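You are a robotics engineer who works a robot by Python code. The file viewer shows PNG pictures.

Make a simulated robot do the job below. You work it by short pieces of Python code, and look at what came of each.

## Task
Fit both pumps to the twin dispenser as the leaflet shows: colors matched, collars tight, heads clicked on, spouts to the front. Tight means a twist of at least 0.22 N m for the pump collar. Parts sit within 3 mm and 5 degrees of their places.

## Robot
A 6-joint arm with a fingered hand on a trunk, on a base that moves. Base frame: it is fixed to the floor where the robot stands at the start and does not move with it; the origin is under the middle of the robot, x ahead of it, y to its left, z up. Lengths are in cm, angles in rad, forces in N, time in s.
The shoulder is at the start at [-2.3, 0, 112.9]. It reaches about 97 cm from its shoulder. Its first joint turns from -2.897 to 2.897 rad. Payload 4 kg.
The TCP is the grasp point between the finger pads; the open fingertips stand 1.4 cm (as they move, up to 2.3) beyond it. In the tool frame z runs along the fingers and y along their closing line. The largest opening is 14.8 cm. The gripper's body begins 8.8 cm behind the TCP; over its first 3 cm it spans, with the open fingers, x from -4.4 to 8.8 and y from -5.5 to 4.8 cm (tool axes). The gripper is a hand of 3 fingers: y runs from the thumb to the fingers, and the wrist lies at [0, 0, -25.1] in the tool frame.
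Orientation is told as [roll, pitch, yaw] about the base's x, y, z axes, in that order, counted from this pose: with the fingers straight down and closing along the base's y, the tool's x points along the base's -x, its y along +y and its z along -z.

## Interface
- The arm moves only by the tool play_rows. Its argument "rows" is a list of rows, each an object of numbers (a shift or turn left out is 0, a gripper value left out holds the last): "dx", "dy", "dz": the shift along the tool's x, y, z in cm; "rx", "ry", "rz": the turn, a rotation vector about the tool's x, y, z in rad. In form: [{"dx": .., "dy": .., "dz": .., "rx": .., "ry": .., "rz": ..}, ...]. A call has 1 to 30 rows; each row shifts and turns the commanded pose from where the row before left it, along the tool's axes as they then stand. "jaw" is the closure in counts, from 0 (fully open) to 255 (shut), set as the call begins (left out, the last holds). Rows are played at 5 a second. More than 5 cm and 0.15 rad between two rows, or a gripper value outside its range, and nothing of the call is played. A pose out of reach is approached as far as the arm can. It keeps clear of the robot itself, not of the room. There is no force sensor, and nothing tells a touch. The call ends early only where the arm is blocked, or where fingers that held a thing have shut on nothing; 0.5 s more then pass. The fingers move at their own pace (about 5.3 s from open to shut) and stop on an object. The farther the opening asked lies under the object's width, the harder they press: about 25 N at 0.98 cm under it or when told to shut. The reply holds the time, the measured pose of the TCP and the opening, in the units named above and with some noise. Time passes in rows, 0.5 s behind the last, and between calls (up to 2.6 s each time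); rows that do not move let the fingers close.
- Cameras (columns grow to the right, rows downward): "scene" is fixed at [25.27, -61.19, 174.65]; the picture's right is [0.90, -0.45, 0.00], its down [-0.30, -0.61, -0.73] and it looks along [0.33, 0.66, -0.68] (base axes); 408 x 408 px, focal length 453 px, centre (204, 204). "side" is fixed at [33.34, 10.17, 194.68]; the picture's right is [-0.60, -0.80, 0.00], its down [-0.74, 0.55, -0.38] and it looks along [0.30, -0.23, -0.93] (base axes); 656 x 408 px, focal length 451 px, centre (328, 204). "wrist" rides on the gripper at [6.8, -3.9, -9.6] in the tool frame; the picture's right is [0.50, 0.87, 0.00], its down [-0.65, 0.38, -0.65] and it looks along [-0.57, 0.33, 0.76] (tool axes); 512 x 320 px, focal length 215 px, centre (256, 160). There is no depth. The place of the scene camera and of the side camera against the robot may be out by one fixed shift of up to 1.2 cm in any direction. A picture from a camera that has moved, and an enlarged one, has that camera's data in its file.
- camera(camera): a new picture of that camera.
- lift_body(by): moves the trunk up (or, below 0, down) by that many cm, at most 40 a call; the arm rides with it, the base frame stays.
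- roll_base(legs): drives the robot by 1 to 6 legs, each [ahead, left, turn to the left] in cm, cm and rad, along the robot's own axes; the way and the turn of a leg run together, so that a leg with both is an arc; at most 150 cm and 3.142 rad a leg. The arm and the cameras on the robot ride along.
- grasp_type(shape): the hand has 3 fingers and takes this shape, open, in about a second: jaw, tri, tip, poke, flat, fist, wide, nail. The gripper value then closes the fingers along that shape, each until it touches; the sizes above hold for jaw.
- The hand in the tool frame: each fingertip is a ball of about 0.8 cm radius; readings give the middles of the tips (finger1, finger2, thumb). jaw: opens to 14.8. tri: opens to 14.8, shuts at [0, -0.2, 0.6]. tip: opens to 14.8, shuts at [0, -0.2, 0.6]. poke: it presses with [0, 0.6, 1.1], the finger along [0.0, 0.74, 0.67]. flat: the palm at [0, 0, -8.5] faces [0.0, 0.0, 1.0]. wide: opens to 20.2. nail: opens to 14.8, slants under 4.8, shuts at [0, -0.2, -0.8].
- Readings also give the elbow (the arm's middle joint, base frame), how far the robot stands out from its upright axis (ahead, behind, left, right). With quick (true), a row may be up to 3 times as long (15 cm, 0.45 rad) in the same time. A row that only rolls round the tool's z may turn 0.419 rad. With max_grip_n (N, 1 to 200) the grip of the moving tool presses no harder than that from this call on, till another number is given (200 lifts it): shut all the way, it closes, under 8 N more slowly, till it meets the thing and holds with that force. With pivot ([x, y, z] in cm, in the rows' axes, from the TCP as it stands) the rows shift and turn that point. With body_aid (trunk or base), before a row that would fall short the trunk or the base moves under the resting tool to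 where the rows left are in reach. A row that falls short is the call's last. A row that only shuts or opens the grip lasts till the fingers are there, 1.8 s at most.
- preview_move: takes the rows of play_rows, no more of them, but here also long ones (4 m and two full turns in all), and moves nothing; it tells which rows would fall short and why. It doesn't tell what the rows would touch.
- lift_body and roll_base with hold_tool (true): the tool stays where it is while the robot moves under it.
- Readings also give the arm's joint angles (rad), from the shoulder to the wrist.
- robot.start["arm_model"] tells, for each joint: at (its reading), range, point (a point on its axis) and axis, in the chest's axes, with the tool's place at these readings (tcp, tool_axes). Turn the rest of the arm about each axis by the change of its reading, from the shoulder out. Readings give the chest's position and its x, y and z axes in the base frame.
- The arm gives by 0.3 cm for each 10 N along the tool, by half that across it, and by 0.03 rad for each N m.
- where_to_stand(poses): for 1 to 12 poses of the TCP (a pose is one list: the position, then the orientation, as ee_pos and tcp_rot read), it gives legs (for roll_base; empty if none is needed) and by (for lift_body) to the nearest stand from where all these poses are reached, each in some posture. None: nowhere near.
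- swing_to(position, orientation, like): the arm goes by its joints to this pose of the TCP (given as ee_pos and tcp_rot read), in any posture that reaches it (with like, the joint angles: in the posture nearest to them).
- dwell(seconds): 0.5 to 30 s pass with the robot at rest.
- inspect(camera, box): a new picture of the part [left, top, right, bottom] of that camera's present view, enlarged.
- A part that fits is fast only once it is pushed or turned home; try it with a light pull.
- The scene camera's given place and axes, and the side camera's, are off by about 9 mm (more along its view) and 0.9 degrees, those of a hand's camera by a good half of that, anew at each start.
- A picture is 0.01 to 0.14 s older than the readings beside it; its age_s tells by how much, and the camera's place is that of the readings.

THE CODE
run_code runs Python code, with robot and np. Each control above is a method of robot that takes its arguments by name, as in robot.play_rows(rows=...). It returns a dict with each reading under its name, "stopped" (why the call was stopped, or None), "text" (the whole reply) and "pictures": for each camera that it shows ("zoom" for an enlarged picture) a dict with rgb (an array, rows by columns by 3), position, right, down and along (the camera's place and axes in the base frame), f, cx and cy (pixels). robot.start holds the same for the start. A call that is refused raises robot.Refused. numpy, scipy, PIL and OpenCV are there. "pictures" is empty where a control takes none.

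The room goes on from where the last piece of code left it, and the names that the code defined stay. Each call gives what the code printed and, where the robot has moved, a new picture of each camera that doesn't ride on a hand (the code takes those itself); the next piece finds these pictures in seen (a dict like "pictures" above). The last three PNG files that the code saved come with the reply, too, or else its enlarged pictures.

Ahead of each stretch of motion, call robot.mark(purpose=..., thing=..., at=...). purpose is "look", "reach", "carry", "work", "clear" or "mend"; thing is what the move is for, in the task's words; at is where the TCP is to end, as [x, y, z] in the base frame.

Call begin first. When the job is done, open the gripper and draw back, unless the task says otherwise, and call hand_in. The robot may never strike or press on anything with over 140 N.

Request:
begin()

```text
The code runs in /workdir/runs/start0.
time: 0.0
ee_pos: [33.57, 8.14, 130.3]
tcp_rot: [0.0, -0.001, 0.001]
gripper_width: 14.79
shape: jaw
fingertips: [[7.05, 4.04, 0.63], [-7.1, 4.09, 0.68], [-0.04, -8.2, 0.55]]
joint angles: [-0.265, -0.162, 0.0, 1.576, -0.033, 1.604, -1.309]
elbow: [0.24, -0.47, 150.17]
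trunk travel left (down, up): [-27.8, 3.9]
robot x, y, heading: [0.13, 0.08, -0.005]
stands out: [41.8, 27.6, 35.7, 26.0]
chest position: [-5.28, 0.01, 113.26]
chest axes: [[0.9917, 0.0, -0.1288], [0.0, 1.0, 0.0], [0.1288, 0.0, 0.9917]]
at 0 s; pictures: scene, side
```

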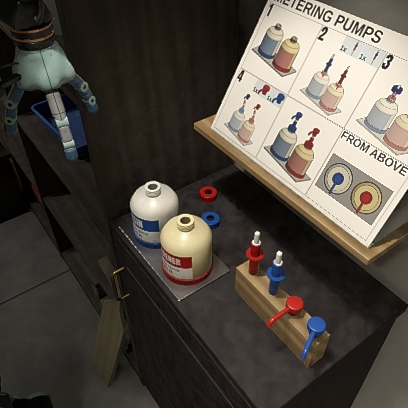

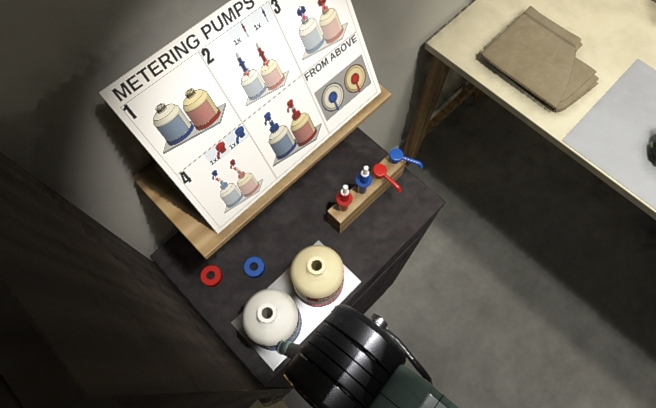

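```python
print(robot.start.keys())
print(robot.start['arm_model'])
for k,v in robot.start['pictures'].items():
    print(k,{a:b for a,b in v.items() if a!='rgb'})
r=robot.inspect(camera='side',box=[90,0,400,240])
r=robot.inspect(camera='scene',box=[200,0,408,250])
print(r['text'])
```

```text
dict_keys(['stopped', 'text', 'time', 'ee_pos', 'tcp_rot', 'gripper_width', 'shape', 'fingertips', 'joint angles', 'elbow', 'trunk travel left (down, up)', 'robot x, y, heading', 'stands out', 'chest position', 'chest axes', 'pictures', 'arm_model'])
{'at': [-0.26494, -0.16266, 0.0, 1.57533, -0.03386, 1.60361, -1.309], 'range': [[-2.86234, 2.86234], [-1.46608, 2.05949], [0.0, 0.0], [0.03491, 2.56563], [-2.86234, 2.86234], [-2.00713, 2.00713], [-3.00197, 3.00197]], 'point': [[3.0, 0.0, -16.75], [3.0, 0.0, 0.0], [1.24, -0.48, 11.08], [0.77, -0.6, 37.56], [10.73, 2.1, 43.06], [33.13, 8.17, 46.76], [34.04, 8.17, 39.82]], 'axis': [[0.0, 0.0, -1.0], [-0.2618, 0.9651, 0.0], [0.0, 0.0, 0.0], [-0.2618, 0.9651, 0.0], [0.9531, 0.2585, 0.1575], [-0.2565, 0.966, -0.0335], [0.1294, 0.0, -0.9916]], 'slides': [False, False, False, False, False, False, False], 'tcp': [36.37, 8.17, 21.9], 'tool_axes': [[-0.9916, 0.0001, -0.1294], [0.0001, 1.0, 0.0], [0.1294, 0.0, -0.9916]]}
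scene {'position': array([ 25.27, -61.19, 174.65]), 'right': array([ 0.8951, -0.4459,  0.    ]), 'down': array([-0.3025, -0.6073, -0.7346]), 'along': array([ 0.3275,  0.6576, -0.6785]), 'f': 452.7, 'cx': 204.0, 'cy': 204.0, 'age_s': 0.018}
wrist {'position': array([ 26.63,   4.34, 139.89]), 'right': array([-4.997e-01,  8.662e-01,  5.000e-04]), 'down': array([0.6548, 0.3774, 0.6548]), 'along': array([ 0.567 ,  0.3276, -0.7558]), 'f': 215.4, 'cx': 256.0, 'cy': 160.0, 'age_s': 0.02}
side {'position': array([ 33.34,  10.17, 194.68]), 'right': array([-0.5975, -0.8019,  0.    ]), 'down': array([-0.7425,  0.5532, -0.3776]), 'along': array([ 0.3028, -0.2256, -0.9259]), 'f': 451.3, 'cx': 328.0, 'cy': 204.0, 'age_s': 0.019}
1.63 times; it has an f, cx and cy of its own
at 0 s; pictures: 002_zoom.png, 003_zoom.png
```

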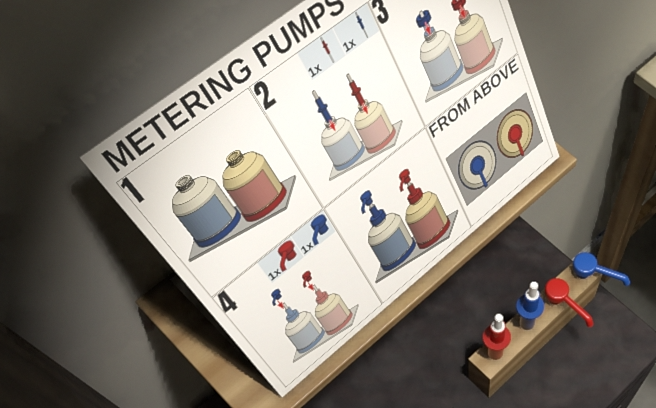

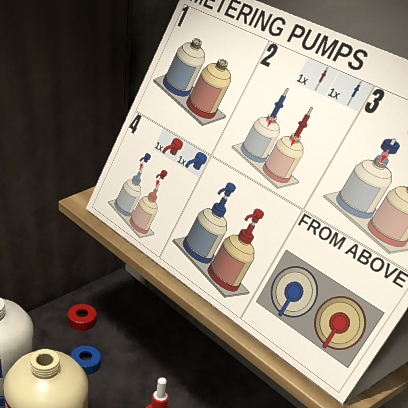

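```python
from PIL import Image
import cv2
def zoom(cam,box):
    r=robot.inspect(camera=cam,box=box)
    return r['pictures']['zoom']
def save(name,*ims,scale=1):
    h=max(i.shape[0] for i in ims)
    a=np.hstack([np.pad(i,((0,h-i.shape[0]),(0,0),(0,0))) for i in ims]).astype(np.uint8)
    if scale!=1: a=cv2.resize(a,None,fx=scale,fy=scale,interpolation=cv2.INTER_CUBIC)
    Image.fromarray(a).save(name)
a=zoom('scene',[300,30,385,115]); b=zoom('side',[260,0,380,75]); c=zoom('scene',[215,70,295,150])
save('a.png',a['rgb'],c['rgb'],scale=1.5); save('b.png',b['rgb'],scale=1.5)
d=zoom('scene',[255,105,335,185]); e=zoom('scene',[310,145,395,230])
save('c.png',d['rgb'],e['rgb'],scale=1.5)
print({k:v for k,v in e.items() if k!='rgb'})
```

```text
{'position': array([ 25.27, -61.19, 174.65]), 'right': array([ 0.8951, -0.4459,  0.    ]), 'down': array([-0.3025, -0.6073, -0.7346]), 'along': array([ 0.3275,  0.6576, -0.6785]), 'f': 2172.9, 'cx': -508.8, 'cy': 283.2, 'age_s': 0.018}
at 0 s; pictures: a.png, b.png, c.png
```

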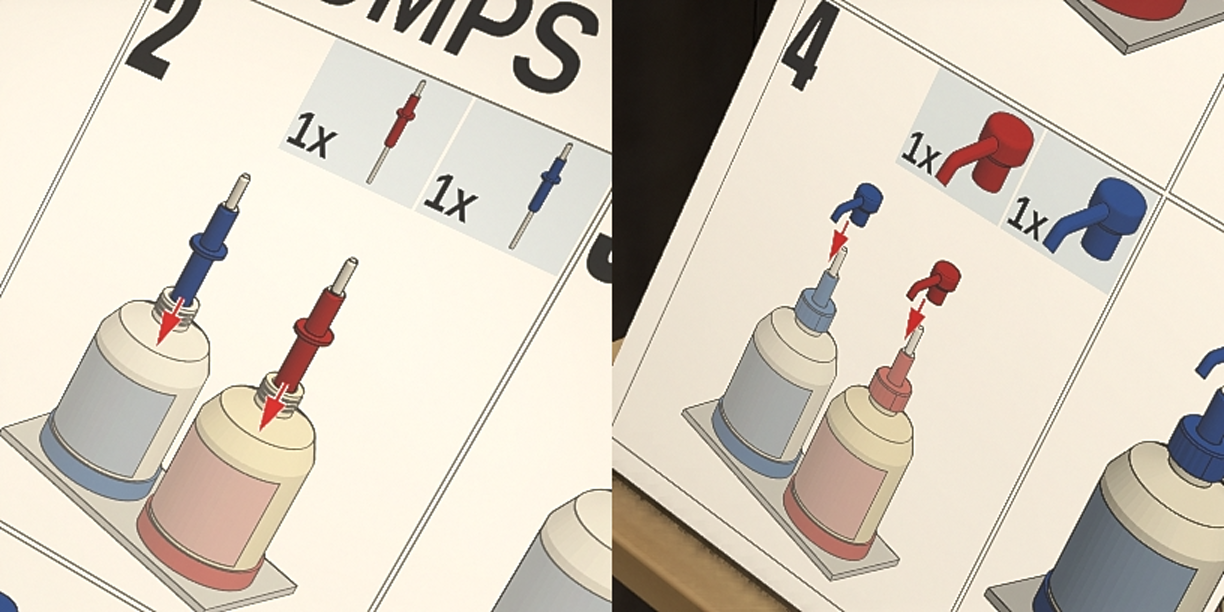

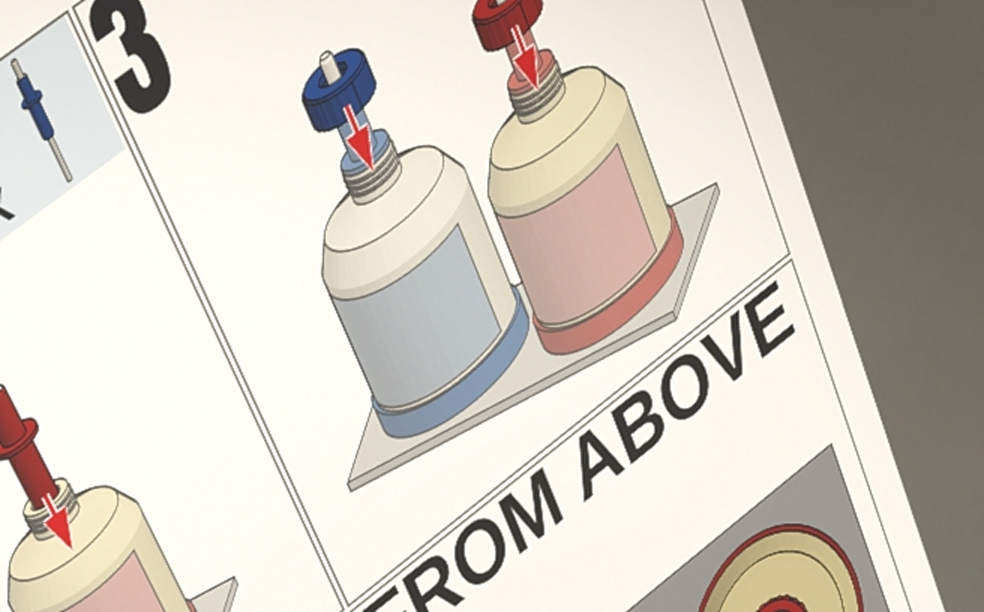

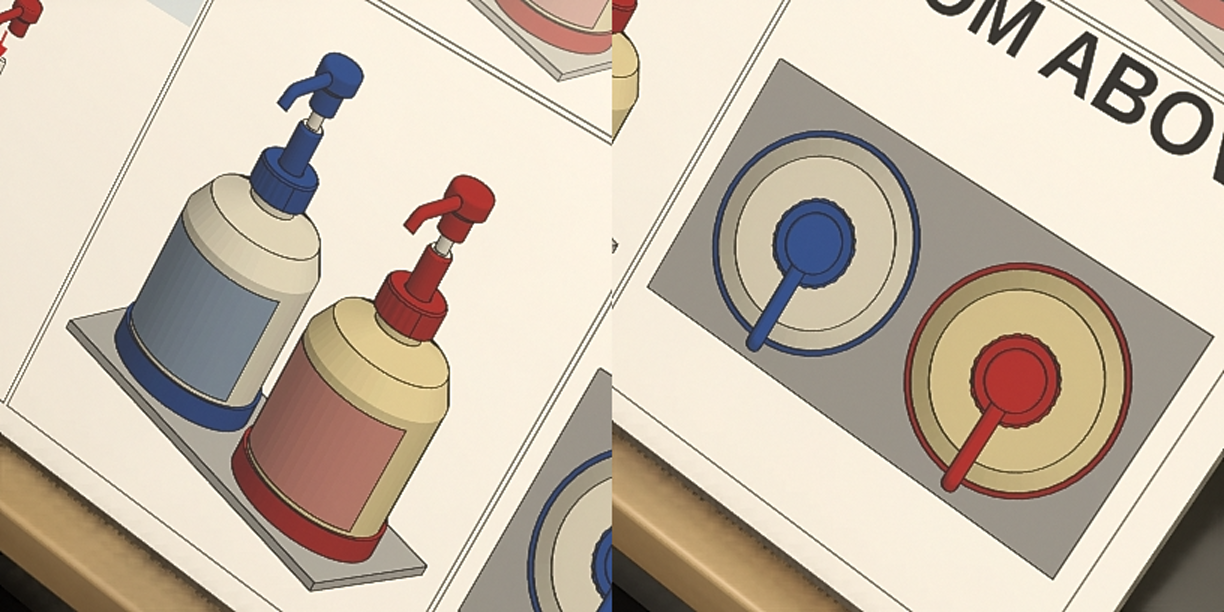

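```python
Z={}
Z['s_bot']=zoom('scene',[110,170,240,310]); Z['d_bot']=zoom('side',[190,230,380,380])
Z['s_rack']=zoom('scene',[220,222,345,372]); Z['d_rack']=zoom('side',[315,135,435,235])
for k in Z: print(k,Z[k]['rgb'].shape,Z[k]['f'],Z[k]['cx'],Z[k]['cy'])
save('a.png',Z['s_bot']['rgb'],Z['d_bot']['rgb'],scale=1.5)
save('b.png',Z['s_rack']['rgb'],Z['d_rack']['rgb'],scale=1.5)
w=robot.camera(camera='wrist')['pictures']['wrist']
save('c.png',w['rgb'],scale=2)
```

```text
s_bot (408, 408, 3) 1319.2 288.5 99.1
d_bot (408, 656, 3) 1227.6 445.0 -70.7
s_rack (408, 408, 3) 1231.3 -9.5 -49.0
d_rack (408, 656, 3) 1841.3 136.2 281.5
at 0 s; pictures: a.png, b.png, c.png
```

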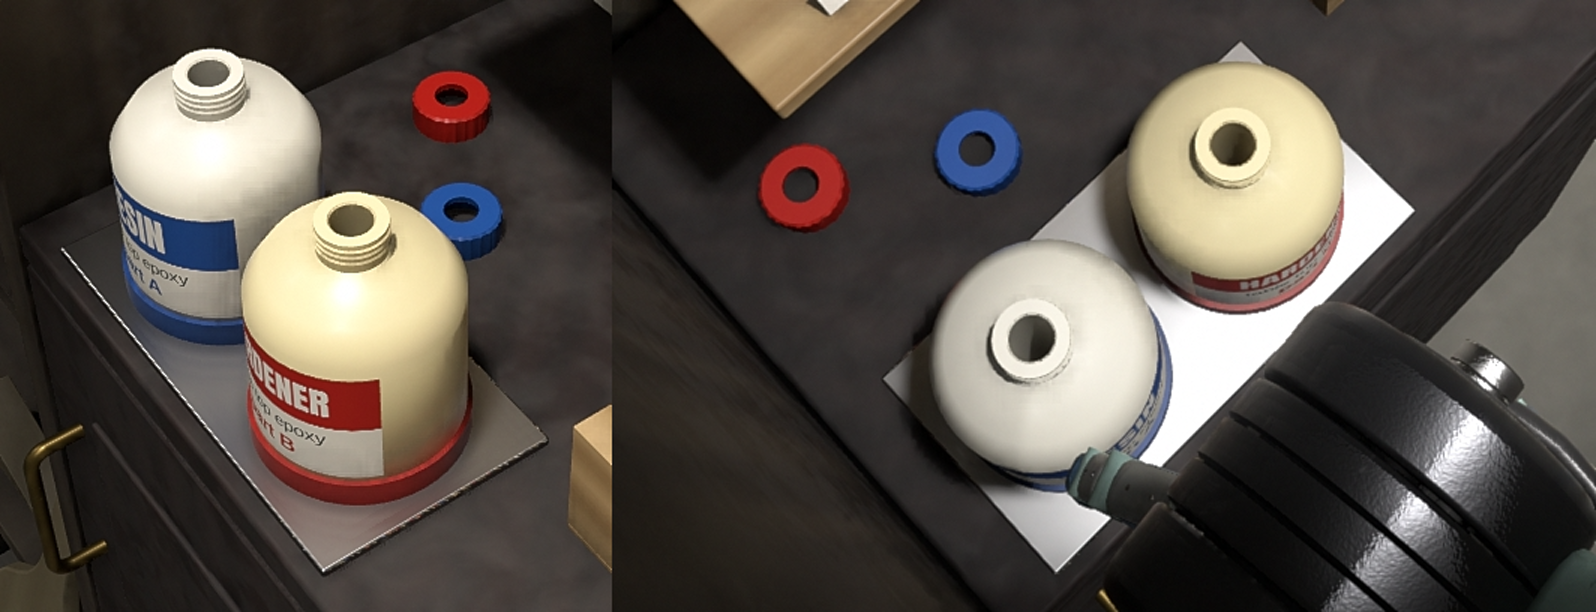

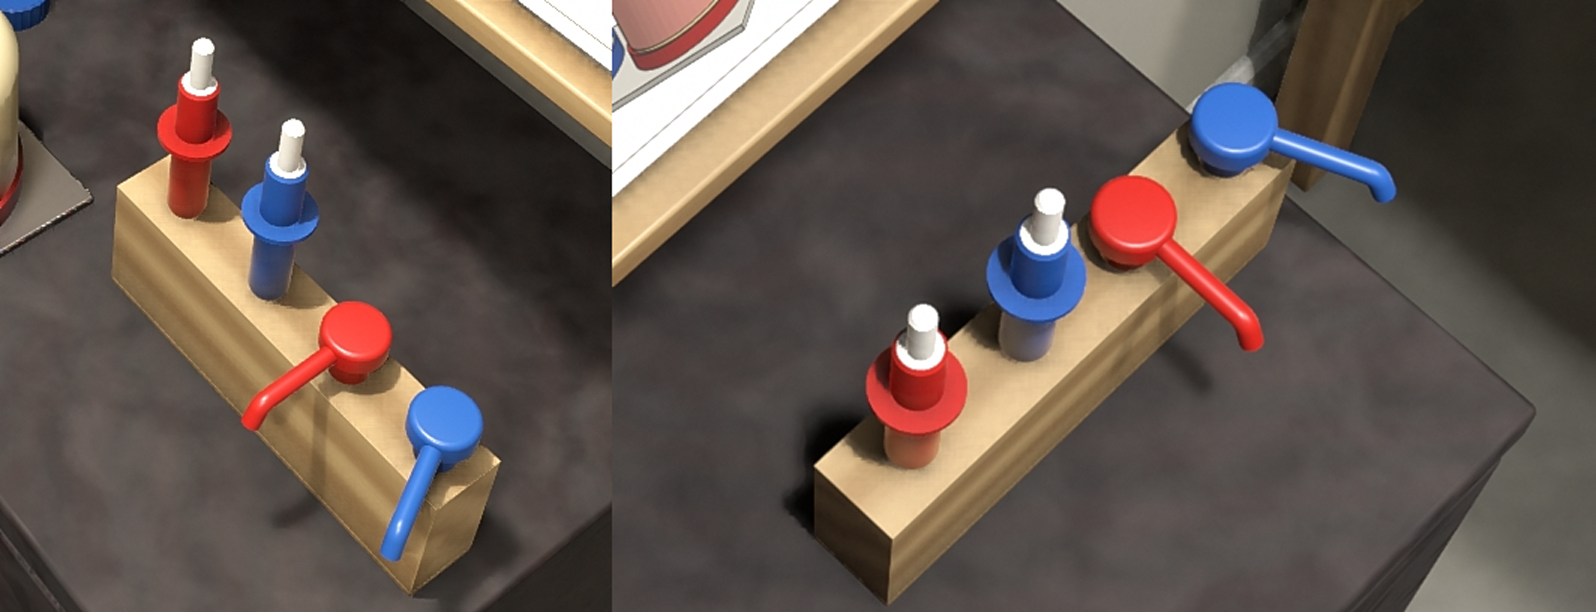

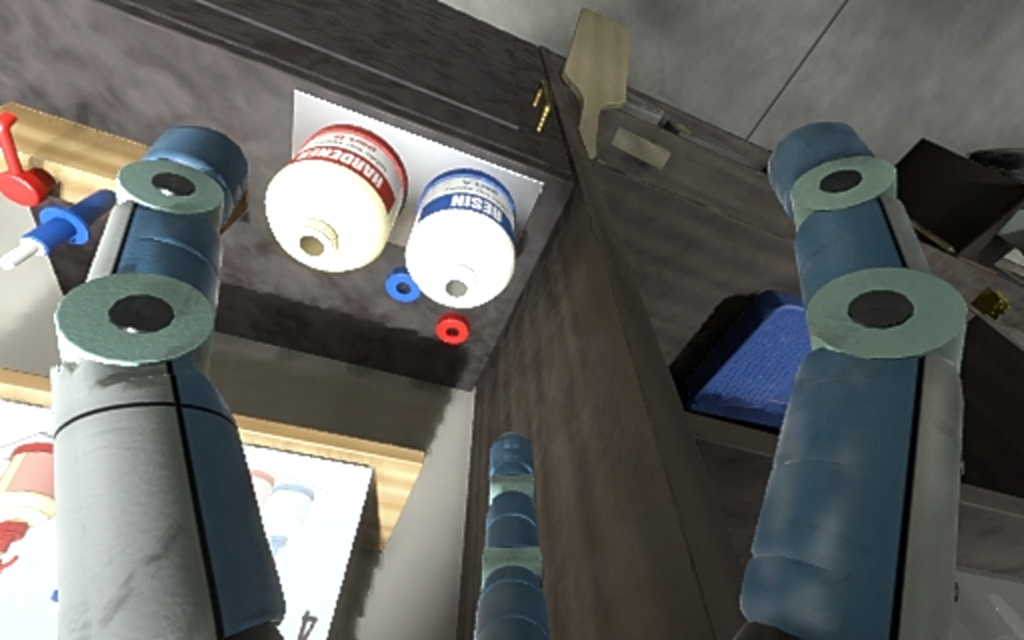

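```python
from scipy.spatial.transform import Rotation as Rot
from scipy.optimize import least_squares
np.set_printoptions(precision=3,suppress=True,linewidth=150)
def ray(p,u,v):
    d=p['along']+p['right']*(u-p['cx'])/p['f']+p['down']*(v-p['cy'])/p['f']
    return np.array(p['position'],float),d/np.linalg.norm(d)
def tri(*rs):
    A=np.zeros((3,3));b=np.zeros(3)
    for o,d in rs:
        M=np.eye(3)-np.outer(d,d);A+=M;b+=M@o
    P=np.linalg.solve(A,b)
    return P,[round(float(np.linalg.norm(np.cross(P-o,d))),2) for o,d in rs]
def proj(p,P):
    q=np.asarray(P,float)-p['position'];z=q@p['along']
    return np.stack([p['cx']+p['f']*(q@p['right'])/z,p['cy']+p['f']*(q@p['down'])/z],-1)
def onz(p,u,v,z):
    o,d=ray(p,u,v);return o+d*(z-o[2])/d[2]
def T(k,a,b,c=None):
    rs=[ray(Z['s_'+k],a[0]/1.5,a[1]/1.5),ray(Z['d_'+k],(b[0]-612)/1.5,b[1]/1.5)]
    out=[tri(*rs)]
    if c: out.append(tri(*rs,ray(w,c[0]/2,c[1]/2)))
    return out
for n,k,a,b,c in [('neckB','bot',(208,72),(1031,338),(456,288)),('neckR','bot',(351,219),(1232,144),(312,245)),
 ('colR','bot',(451,95),(800,185),(452,331)),('colB','bot',(461,208),(977,149),(403,288)),
 ('pl FL','bot',(62,249),(1058,571),(543,182)),('pl FR','bot',(324,571),(1414,210),(295,91)),('pl BR','bot',(547,438),(1241,42),None),
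 ('stemR','rack',(203,46),(923,317),None),('stemB','rack',(293,128),(1050,201),(5,263)),('headR','rack',(356,331),(1134,212),None),('headB','rack',(445,418),(1235,118),None),
 ('blk1','rack',(118,187),(891,538),None),('blk1b','rack',(112,276),(888,604),None)]:
    print(n,T(k,a,b,c))
```

```text
neckB [(array([ 49.629,  11.604, 110.032]), [0.72, 0.72]), (array([ 49.49 ,  11.676, 109.425]), [0.6, 0.98, 0.65])]
neckR [(array([ 51.612,  -0.984, 109.865]), [0.59, 0.59]), (array([ 51.552,  -0.772, 109.15 ]), [0.46, 0.89, 0.57])]
colR [(array([66.215, 17.227, 97.657]), [0.67, 0.67]), (array([66.212, 17.457, 96.521]), [0.67, 1.07, 0.96])]
colB [(array([62.357,  8.559, 97.519]), [0.58, 0.58]), (array([62.311,  8.767, 96.597]), [0.5, 0.94, 0.77])]
pl FL [(array([42.004, 17.16 , 95.681]), [0.79, 0.79]), (array([41.83 , 17.034, 95.503]), [0.66, 0.98, 0.49])]
pl FR [(array([46.067, -8.727, 95.305]), [0.49, 0.49]), (array([46.06 , -8.53 , 94.837]), [0.39, 0.65, 0.3])]
pl BR [(array([59.319, -6.723, 95.837]), [0.43, 0.43])]
stemR [(array([ 60.047, -14.167, 114.366]), [0.42, 0.42])]
stemB [(array([ 60.949, -20.022, 114.293]), [0.36, 0.36]), (array([ 61.201, -19.788, 113.273]), [0.4, 0.79, 0.6])]
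headR [(array([ 61.838, -25.428, 105.674]), [0.32, 0.32])]
headB [(array([ 62.646, -30.801, 105.666]), [0.28, 0.28])]
blk1 [(array([ 57.804, -11.579, 102.816]), [0.45, 0.45])]
blk1b [(array([ 57.779, -11.63 ,  95.549]), [0.42, 0.42])]
at 0 s; pictures: none, as the robot has not moved
```

```python
S0=robot.start['pictures']
def zoomat(cam,P,mag=6,base=None):
    p=base or S0[cam]
    h,wd=p['rgb'].shape[:2]
    u,v=proj(p,P); bw,bh=wd/mag,h/mag
    l=min(max(u-bw/2,0),wd-bw);t=min(max(v-bh/2,0),h-bh)
    return zoom(cam,[float(l),float(t),float(l+bw),float(t+bh)])
for n,a,b in [('ledge front-left top',(194,123),(206,254)),('leaflet BL',(212,128),(219,233)),('leaflet BR',(372,247),(383,91)),('ledge FR',(366,261),(390,93)),('counter FL',(111,221),(267,387)),('counter BR',(407,306),(359,128))]:
    print(n,tri(ray(S0['scene'],*a),ray(S0['side'],*b)))
print('counter BL',onz(S0['side'],151,257,95.3),'FR',onz(S0['side'],445,202,95.3))
save('a.png',S0['scene']['rgb'],scale=3);save('b.png',S0['side']['rgb'],scale=2.3)
Z['s_hand']=zoom('scene',[0,0,170,170]); save('c.png',Z['s_hand']['rgb'],scale=2.5)
```

```text
ledge front-left top (array([ 61.287,  14.263, 121.654]), [0.84, 0.84])
leaflet BL (array([ 63.416,  10.55 , 121.789]), [0.53, 0.53])
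leaflet BR (array([ 69.914, -30.421, 121.649]), [0.04, 0.04])
ledge FR (array([ 68.699, -31.565, 120.527]), [0.51, 0.51])
counter FL (array([40.488, 20.046, 95.664]), [0.42, 0.42])
counter BR (array([ 79.132, -32.541, 100.545]), [3.48, 3.48])
counter BL [79.427 25.931 95.3  ] FR [ 49.597 -36.706  95.3  ]
at 0 s; pictures: a.png, b.png, c.png
```

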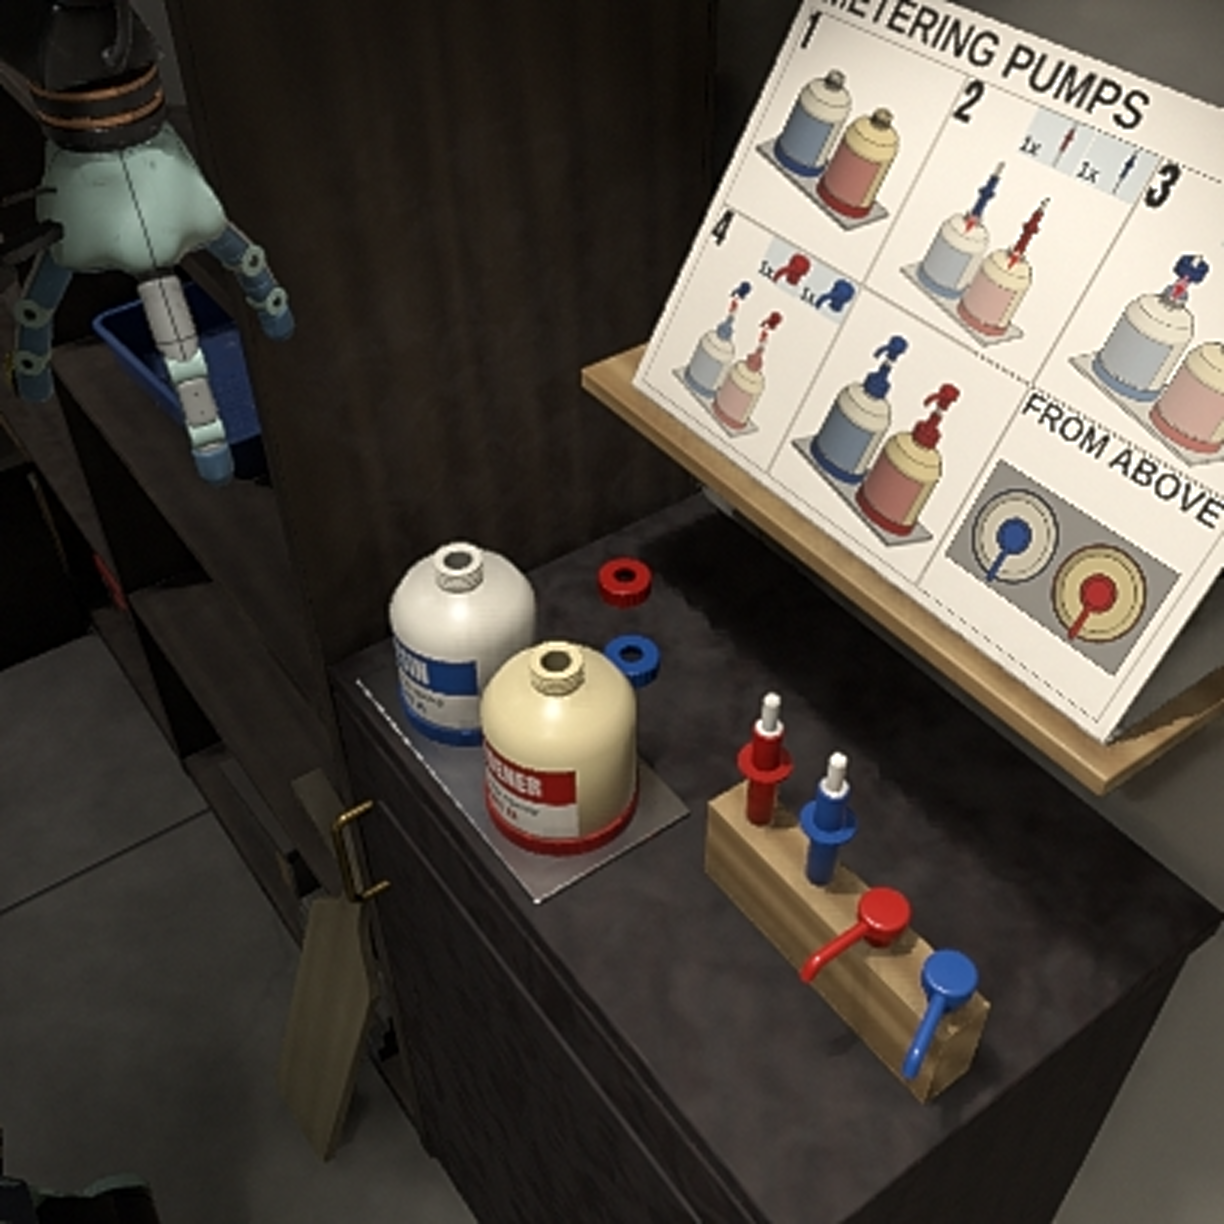

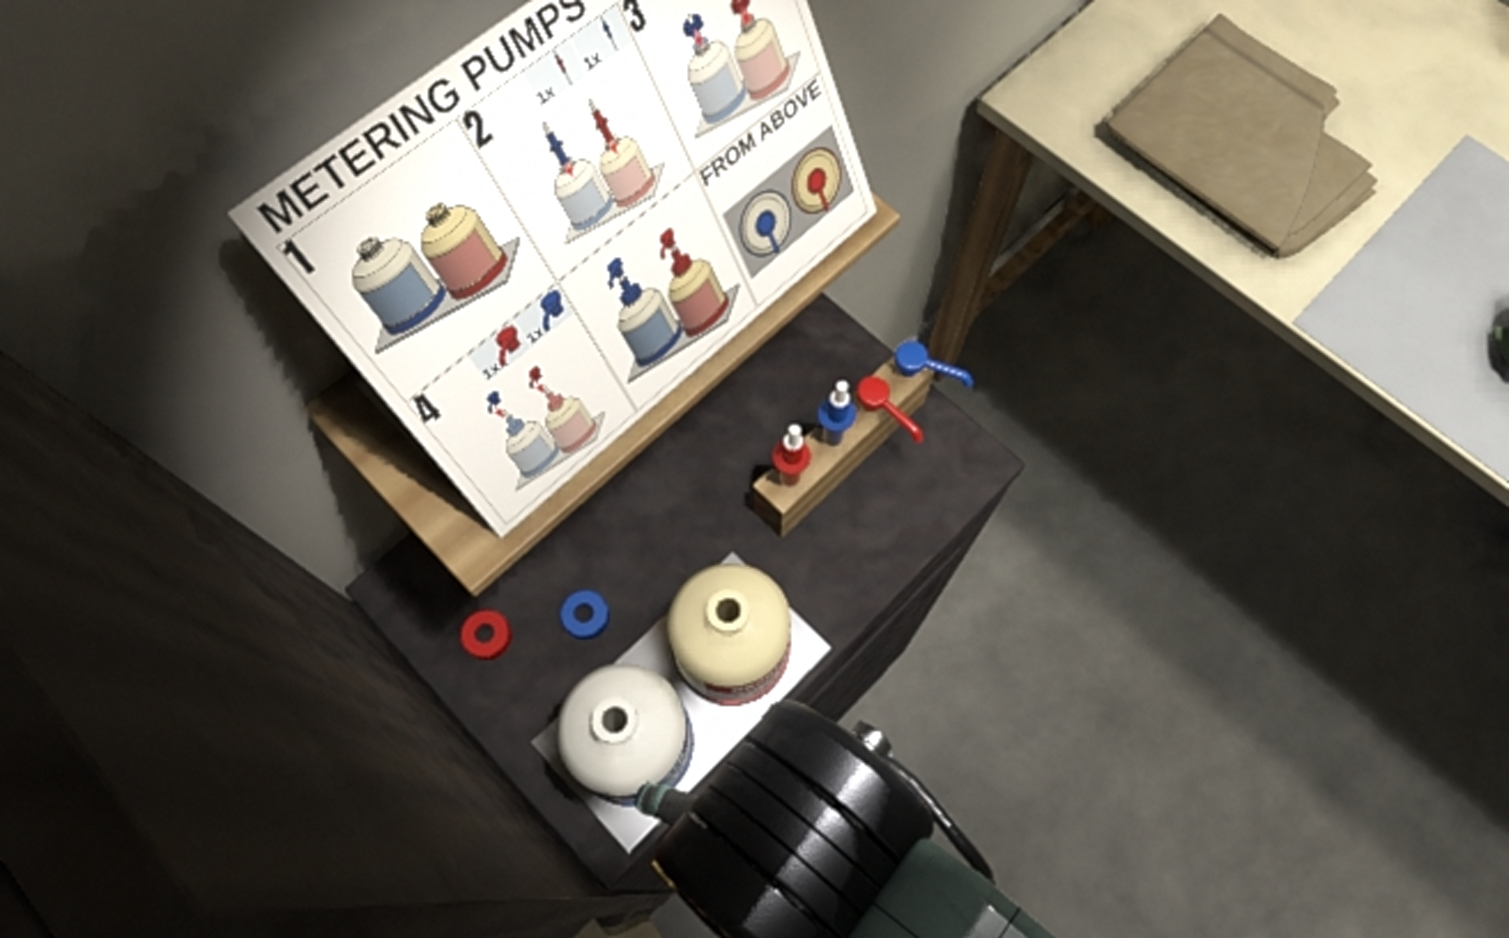

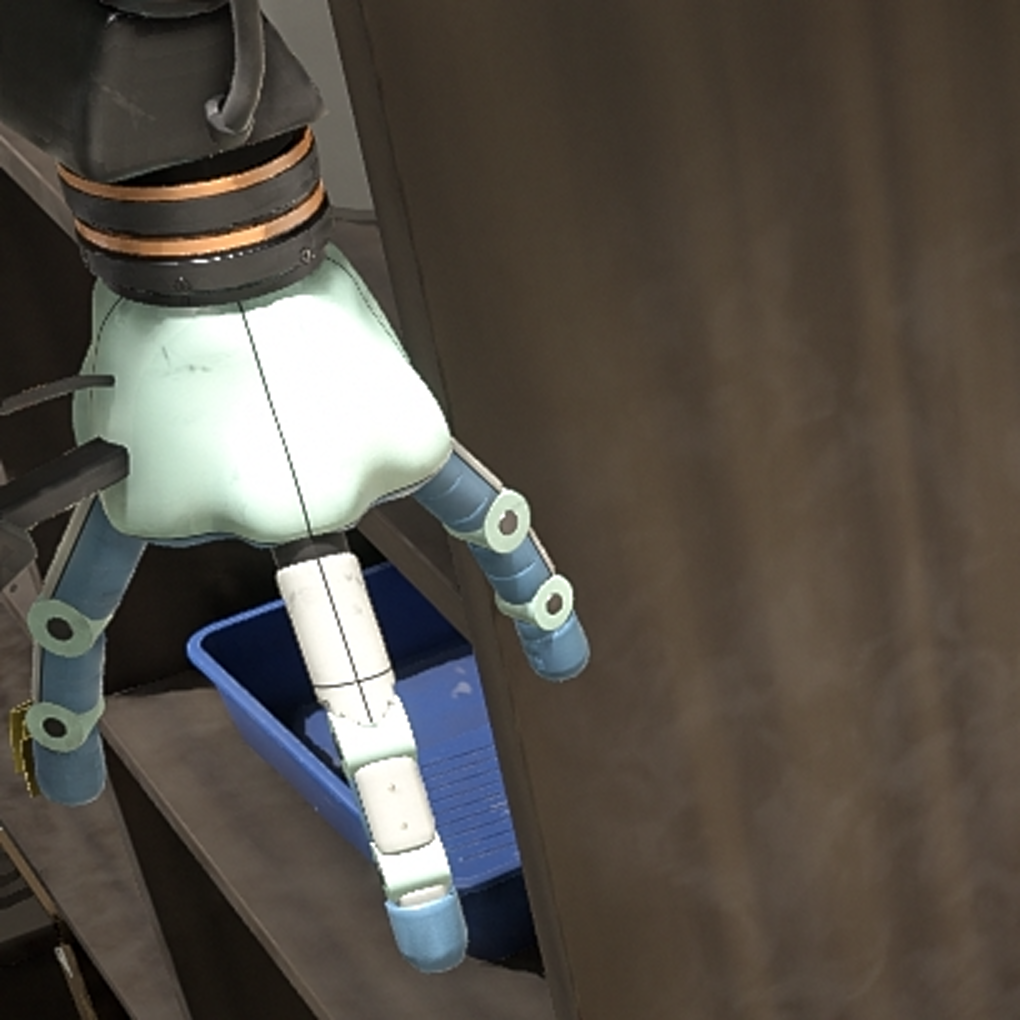

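```python
import time
t=time.time();r=robot.camera(camera='wrist');print(time.time()-t,r.keys(),r['text'])
for i in range(4):
    p=robot.camera(camera='wrist')['pictures']['wrist'];print(p['position'],p['along'],p['right'])
def zavg(cam,P,mag=6,n=3,base=None):
    ps=[zoomat(cam,P,mag,base) for i in range(n)]
    p=dict(ps[0]);p['rgb']=np.mean([q['rgb'] for q in ps],0);return p
PT={'neckB':[49.6,11.6,110.0],'neckR':[51.6,-1,109.9],'colR':[66.2,17.2,97.3],'colB':[62.35,8.55,97.3],'pumpR':[60,-14.2,109],'pumpB':[60.95,-20,109],'headR':[60,-25.4,105],'headB':[61,-31.5,105]}
C={}
for k,P in PT.items():
    for cam in ['scene','side']:
        C[k,cam]=zavg(cam,P)
print(time.time()-t)
def crop(p): 
    a=p['rgb'];c=a.shape[1]//2;return a[:,c-204:c+204]
save('a.png',np.vstack([np.hstack([crop(C[k,cam]) for k in list(PT)[:4]]) for cam in ['scene','side']]))
save('b.png',np.vstack([np.hstack([crop(C[k,cam]) for k in list(PT)[4:]]) for cam in ['scene','side']]))
```

```text
0.4924585819244385 dict_keys(['stopped', 'text', 'taken', 'pictures']) taken
[ 26.63   4.34 139.89] [ 0.567  0.328 -0.756] [-0.5    0.866  0.001]
[ 26.63   4.34 139.89] [ 0.567  0.328 -0.756] [-0.5    0.866  0.001]
[ 26.63   4.34 139.89] [ 0.567  0.328 -0.756] [-0.5    0.866  0.001]
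[ 26.63   4.34 139.89] [ 0.567  0.328 -0.756] [-0.5    0.866  0.001]
16.50020980834961
at 0 s; pictures: a.png, b.png
```

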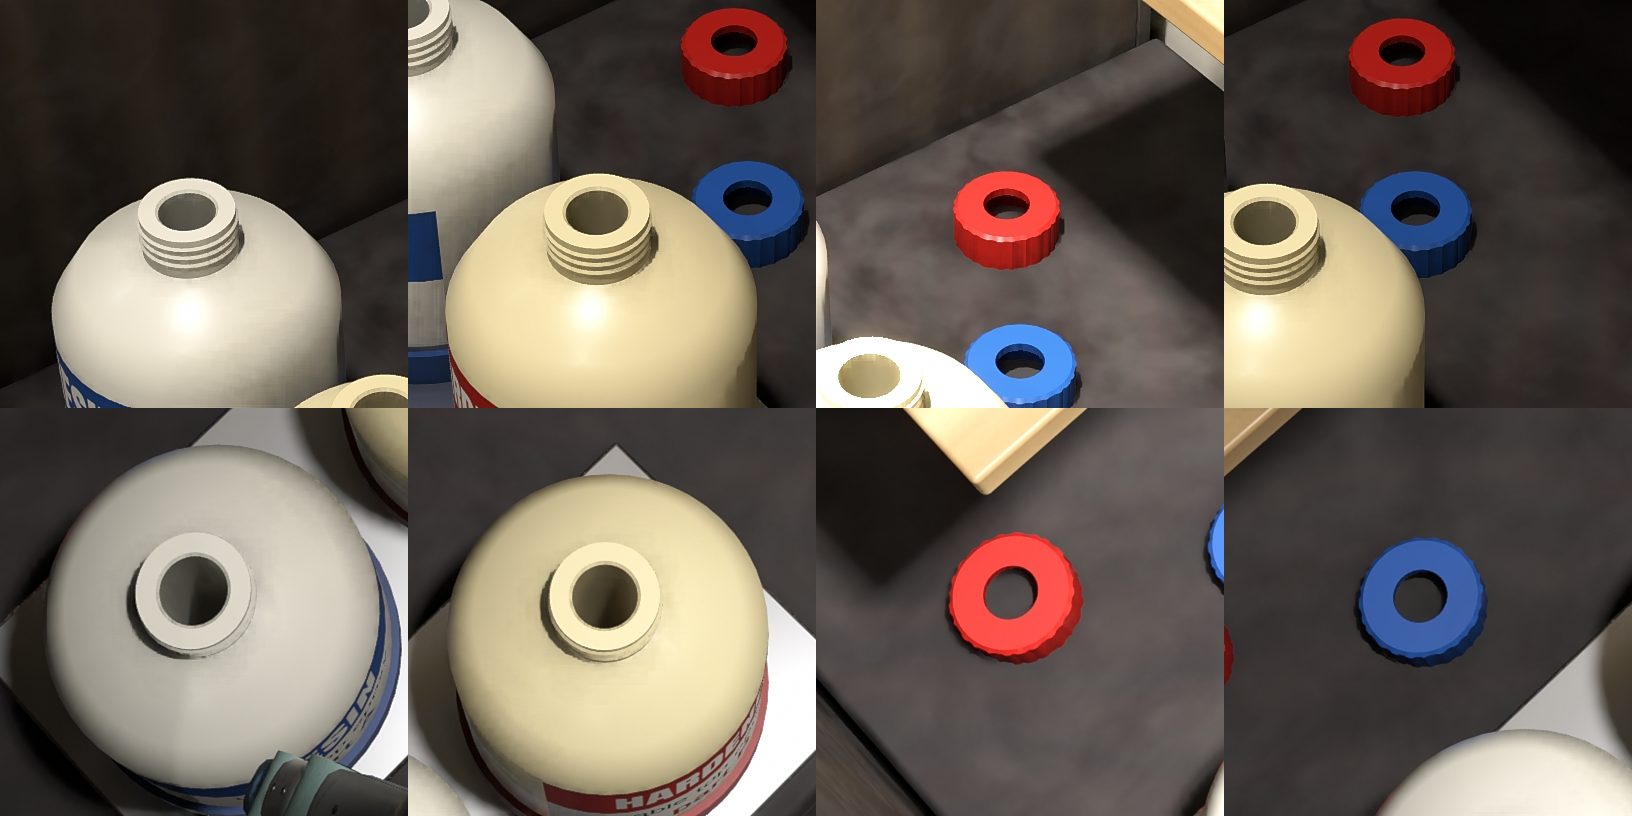

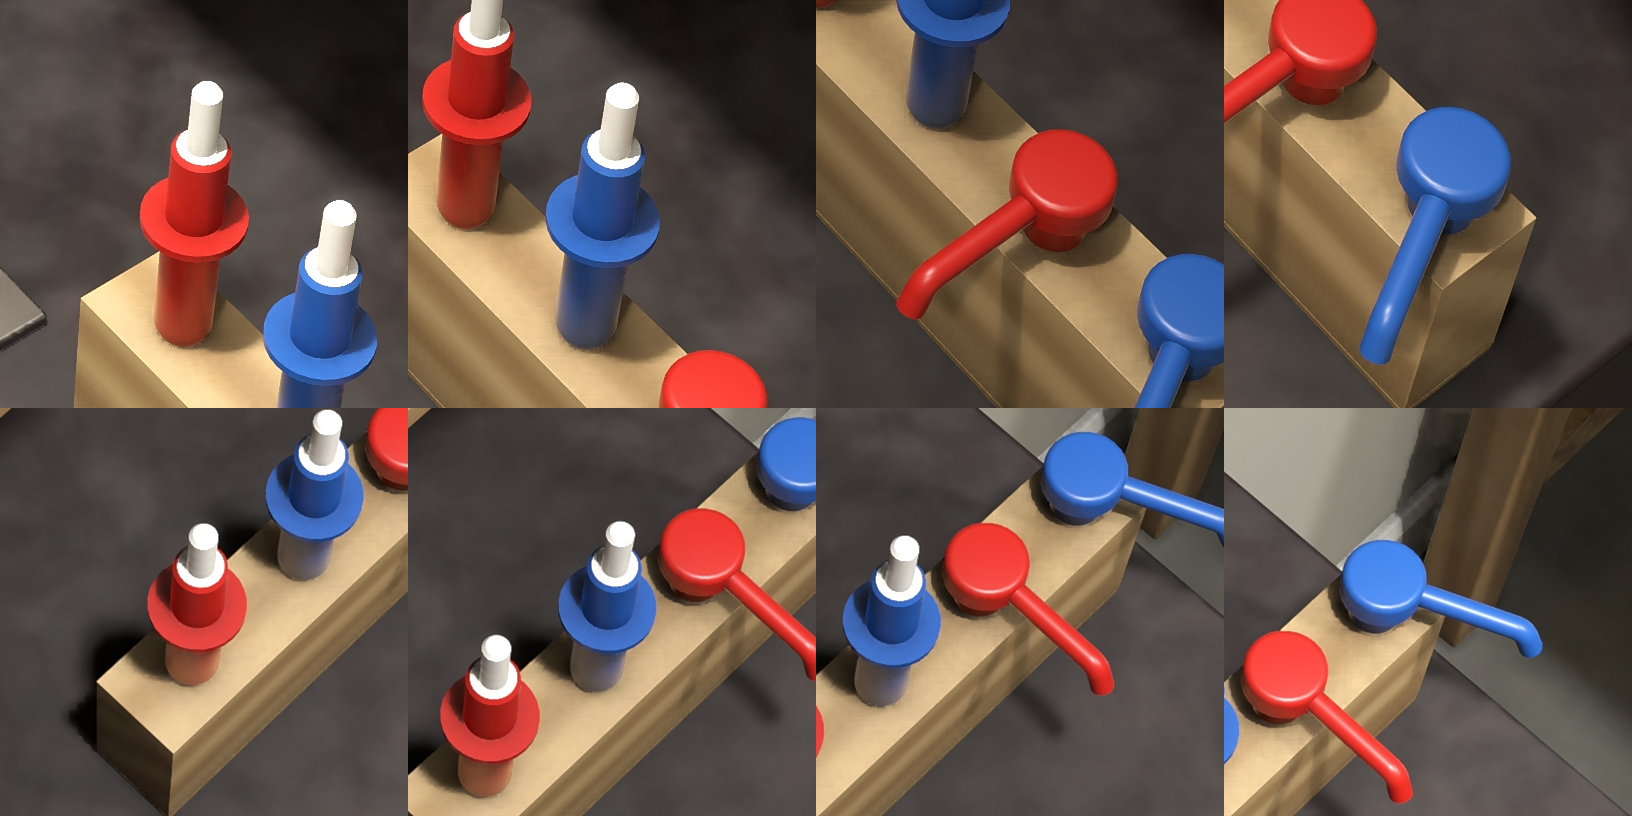

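```python
from scipy.ndimage import map_coordinates,gaussian_filter
def circ(c,r,th,n=None):
    if n is None: e1,e2=np.array([1.,0,0]),np.array([0,1.,0])
    else:
        n=np.asarray(n)/np.linalg.norm(n);e2=np.cross(n,[1,0,0]);e2/=np.linalg.norm(e2);e1=np.cross(e2,n)
    return np.asarray(c)+r*(np.cos(th)[:,None]*e1+np.sin(th)[:,None]*e2)
def samp(img,xy):
    return np.stack([map_coordinates(img[...,c],[xy[...,1]-.5,xy[...,0]-.5],order=1,mode='nearest') for c in range(3)],-1)
def fitc(p,uv,z,r,win=(4,2.5,2),arc=None,fixr=False,n=None):
    img=gaussian_filter(p['rgb'].astype(float),(0.7,0.7,0))
    c=onz(p,*uv,z);th0=np.linspace(0,2*np.pi,120,endpoint=False)
    for W in win:
        q=proj(p,circ(c,r,th0,n));th=th0
        if arc is not None:
            d=q-proj(p,c);an=np.degrees(np.arctan2(-d[:,1],d[:,0]))
            m=np.zeros(len(th0),bool)
            for a0,a1 in arc: m|=((an-a0)%360)<=(a1-a0)
            th=th0[m];q=q[m]
        tg=proj(p,circ(c,r,th+1e-3,n))-q;tg/=np.linalg.norm(tg,axis=1)[:,None];nn=np.stack([tg[:,1],-tg[:,0]],1)
        s=np.arange(-W,W+.01,.1);xy=q[:,None]+s[None,:,None]*nn[:,None]
        g=np.linalg.norm(samp(img,xy+.7*nn[:,None])-samp(img,xy-.7*nn[:,None]),axis=-1)
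        i=g.argmax(1);e=q+s[i][:,None]*nn;ok=(i>0)&(i<len(s)-1)&(g.max(1)>5)
        f=lambda x:(((proj(p,circ([x[0],x[1],z],r if fixr else x[2],th,n))-e)*nn).sum(1))[ok]
        o=least_squares(f,[c[0],c[1],r],loss='cauchy',f_scale=.4)
        c=np.array([o.x[0],o.x[1],z]);r=r if fixr else o.x[2]
    return dict(uv=proj(p,c),c=c,r=r,res=float(np.median(abs(o.fun))),n=int(ok.sum()),e=e[ok])
def nrm(p,uv): return np.array([(uv[0]-p['cx'])/p['f'],(uv[1]-p['cy'])/p['f']])
OBS={}
def addc(name,key,cam,uv,z,r,**k):
    p=C[key,cam];uv=(uv[0]%408+(124 if cam=='side' else 0),uv[1]%408)
    o=fitc(p,uv,z,r,**k);OBS[name,cam]=nrm(p,o['uv']);print(name,cam,o['uv'],round(o['r'],3),round(o['res'],2),o['n']);return o
addc('neckB','neckB','scene',(187,211),110,1.05);addc('neckB','neckB','side',(194,590),110,1.07)
addc('neckR','neckR','scene',(597,211),110,1.05);addc('neckR','neckR','side',(605,596),110,1.07)
addc('colR','colR','scene',(1007,204),97.6,.97);addc('colR','colR','side',(1011,592),97.6,.97)
addc('colB','colB','scene',(1415,208),97.6,.97);addc('colB','colB','side',(1420,596),97.6,.97)
addc('flR','pumpR','scene',(195,214),108.8,1.7,arc=[(-10,45),(115,190)]);addc('flR','pumpR','side',(197,602),108.8,1.7,arc=[(-10,40),(125,185)])
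addc('flB','pumpB','scene',(603,217),108.8,1.7,arc=[(-10,45),(115,190)]);addc('flB','pumpB','side',(608,604),108.8,1.7,arc=[(-20,35),(115,185)])
addc('brR','pumpR','scene',(201,147),112,.77,arc=[(140,380)]);addc('brR','pumpR','side',(200,566),112,.77,arc=[(140,390)])
addc('brB','pumpB','scene',(614,149),112,.77,arc=[(140,380)]);addc('brB','pumpB','side',(615,567),112,.77,arc=[(140,380)])
W0={}
for k,P in [('neckB',[49.5,11.7,109.4]),('neckR',[51.5,-.8,109.2]),('colR',[66.2,17.4,96.5]),('colB',[62.3,8.7,96.5]),('pumpB',[61,-19.8,110]),('headR',[61,-25,105])]:
    C[k,'wrist']=zavg('wrist',P)
ks=['neckB','neckR','colR','colB','pumpB','headR']
save('a.png',np.vstack([np.hstack([C[k,'wrist']['rgb'] for k in ks[i:i+3]]) for i in (0,3)]))
```

```text
neckB scene [186.99  212.015] 1.059 0.2 120
neckB side [317.573 182.789] 1.047 0.1 120
neckR scene [189.034 212.745] 1.06 0.11 120
neckR side [320.914 188.559] 1.046 0.1 120
colR scene [190.682 203.79 ] 1.0 0.1 120
colR side [318.574 184.615] 0.989 0.11 120
colB scene [191.568 207.965] 1.0 0.11 120
colB side [320.244 188.179] 0.99 0.11 120
flR scene [194.319 214.696] 1.732 0.2 48
flR side [321.169 195.744] 1.712 0.2 38
flB scene [194.955 216.492] 1.731 0.11 46
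flB side [323.413 198.143] 1.711 0.11 44
brR scene [201.712 146.405] 0.799 0.11 85
brR side [324.826 157.794] 0.796 0.11 81
brB scene [206.099 148.505] 0.799 0.11 85
brB side [330.862 157.453] 0.795 0.1 82
at 0 s; pictures: a.png
```

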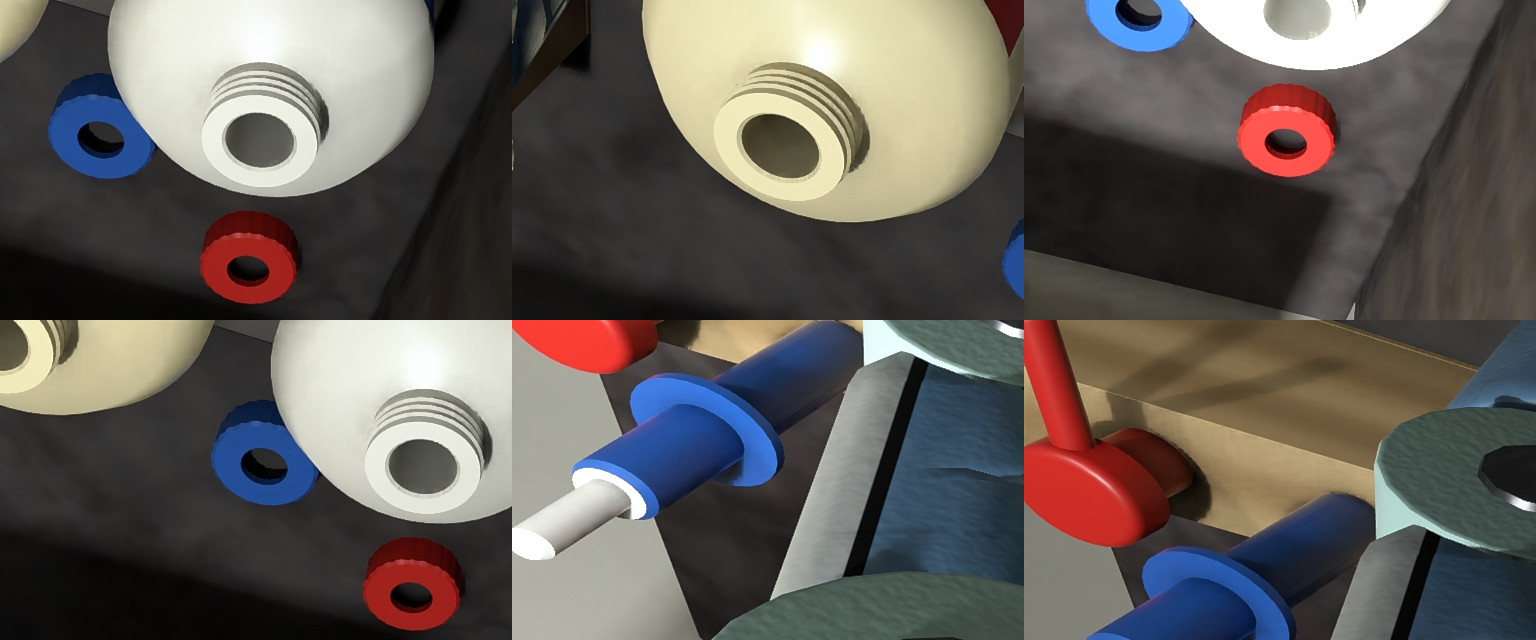

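```python
def addw(name,key,uv,z,r,**k):
    p=C[key,'wrist'];o=fitc(p,(uv[0]%512,uv[1]%320),z,r,**k);OBS[name,'w0']=nrm(p,o['uv']);print(name,o['uv'],round(o['r'],3),round(o['res'],2),o['n'])
addw('neckB','neckB',(257,140),109,1.05);addw('neckR','neckR',(780,145),109,1.05)
addw('colR','colR',(1286,141),96.5,1);addw('colB','colB',(264,464),96.5,1)
addw('brB','pumpB',(611,493),111,.8,arc=[(-50,160)])
CP={'plFL':[42,17.16,95.7],'plFR':[46.07,-8.73,95.4],'plBR':[59.3,-6.7,95.8],'blkFL':[57.8,-11.6,102.8],'ledFL':[61.3,14.3,121.6],'lfBL':[63.4,10.55,121.8],'lfBR':[69.9,-30.4,121.65],'ctBL':[79.4,25.9,95.3],'ctFL':[40.5,20,95.5]}
tiles={};OFF={}
for k,P in CP.items():
    for cam in ['scene','side','wrist']:
        p=zavg(cam,P,n=2);C[k,cam]=p
        u,v=proj(p,np.array(P)-([0,0,1.2] if cam=='wrist' else [0,0,0]));h,wd=p['rgb'].shape[:2]
        l=int(np.clip(u-50,0,wd-100));t=int(np.clip(v-50,0,h-100));OFF[k,cam]=(l,t)
        tiles[k,cam]=cv2.resize(p['rgb'][t:t+100,l:l+100].astype(np.uint8),None,fx=3,fy=3,interpolation=cv2.INTER_CUBIC)
ks=list(CP)
save('a.png',np.vstack([np.hstack([tiles[k,cam] for k in ks[:5]]) for cam in ['scene','side','wrist']]))
save('b.png',np.vstack([np.hstack([tiles[k,cam] for k in ks[5:]]) for cam in ['scene','side','wrist']]))
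```

```text
neckB [259.769 140.565] 1.018 0.11 120
neckR [268.668 146.704] 1.02 0.1 120
colR [261.872 144.398] 0.959 0.11 120
colB [264.239 146.783] 0.963 0.1 120
brB [ 97.771 174.06 ] 0.768 0.11 80
at 0 s; pictures: a.png, b.png
```

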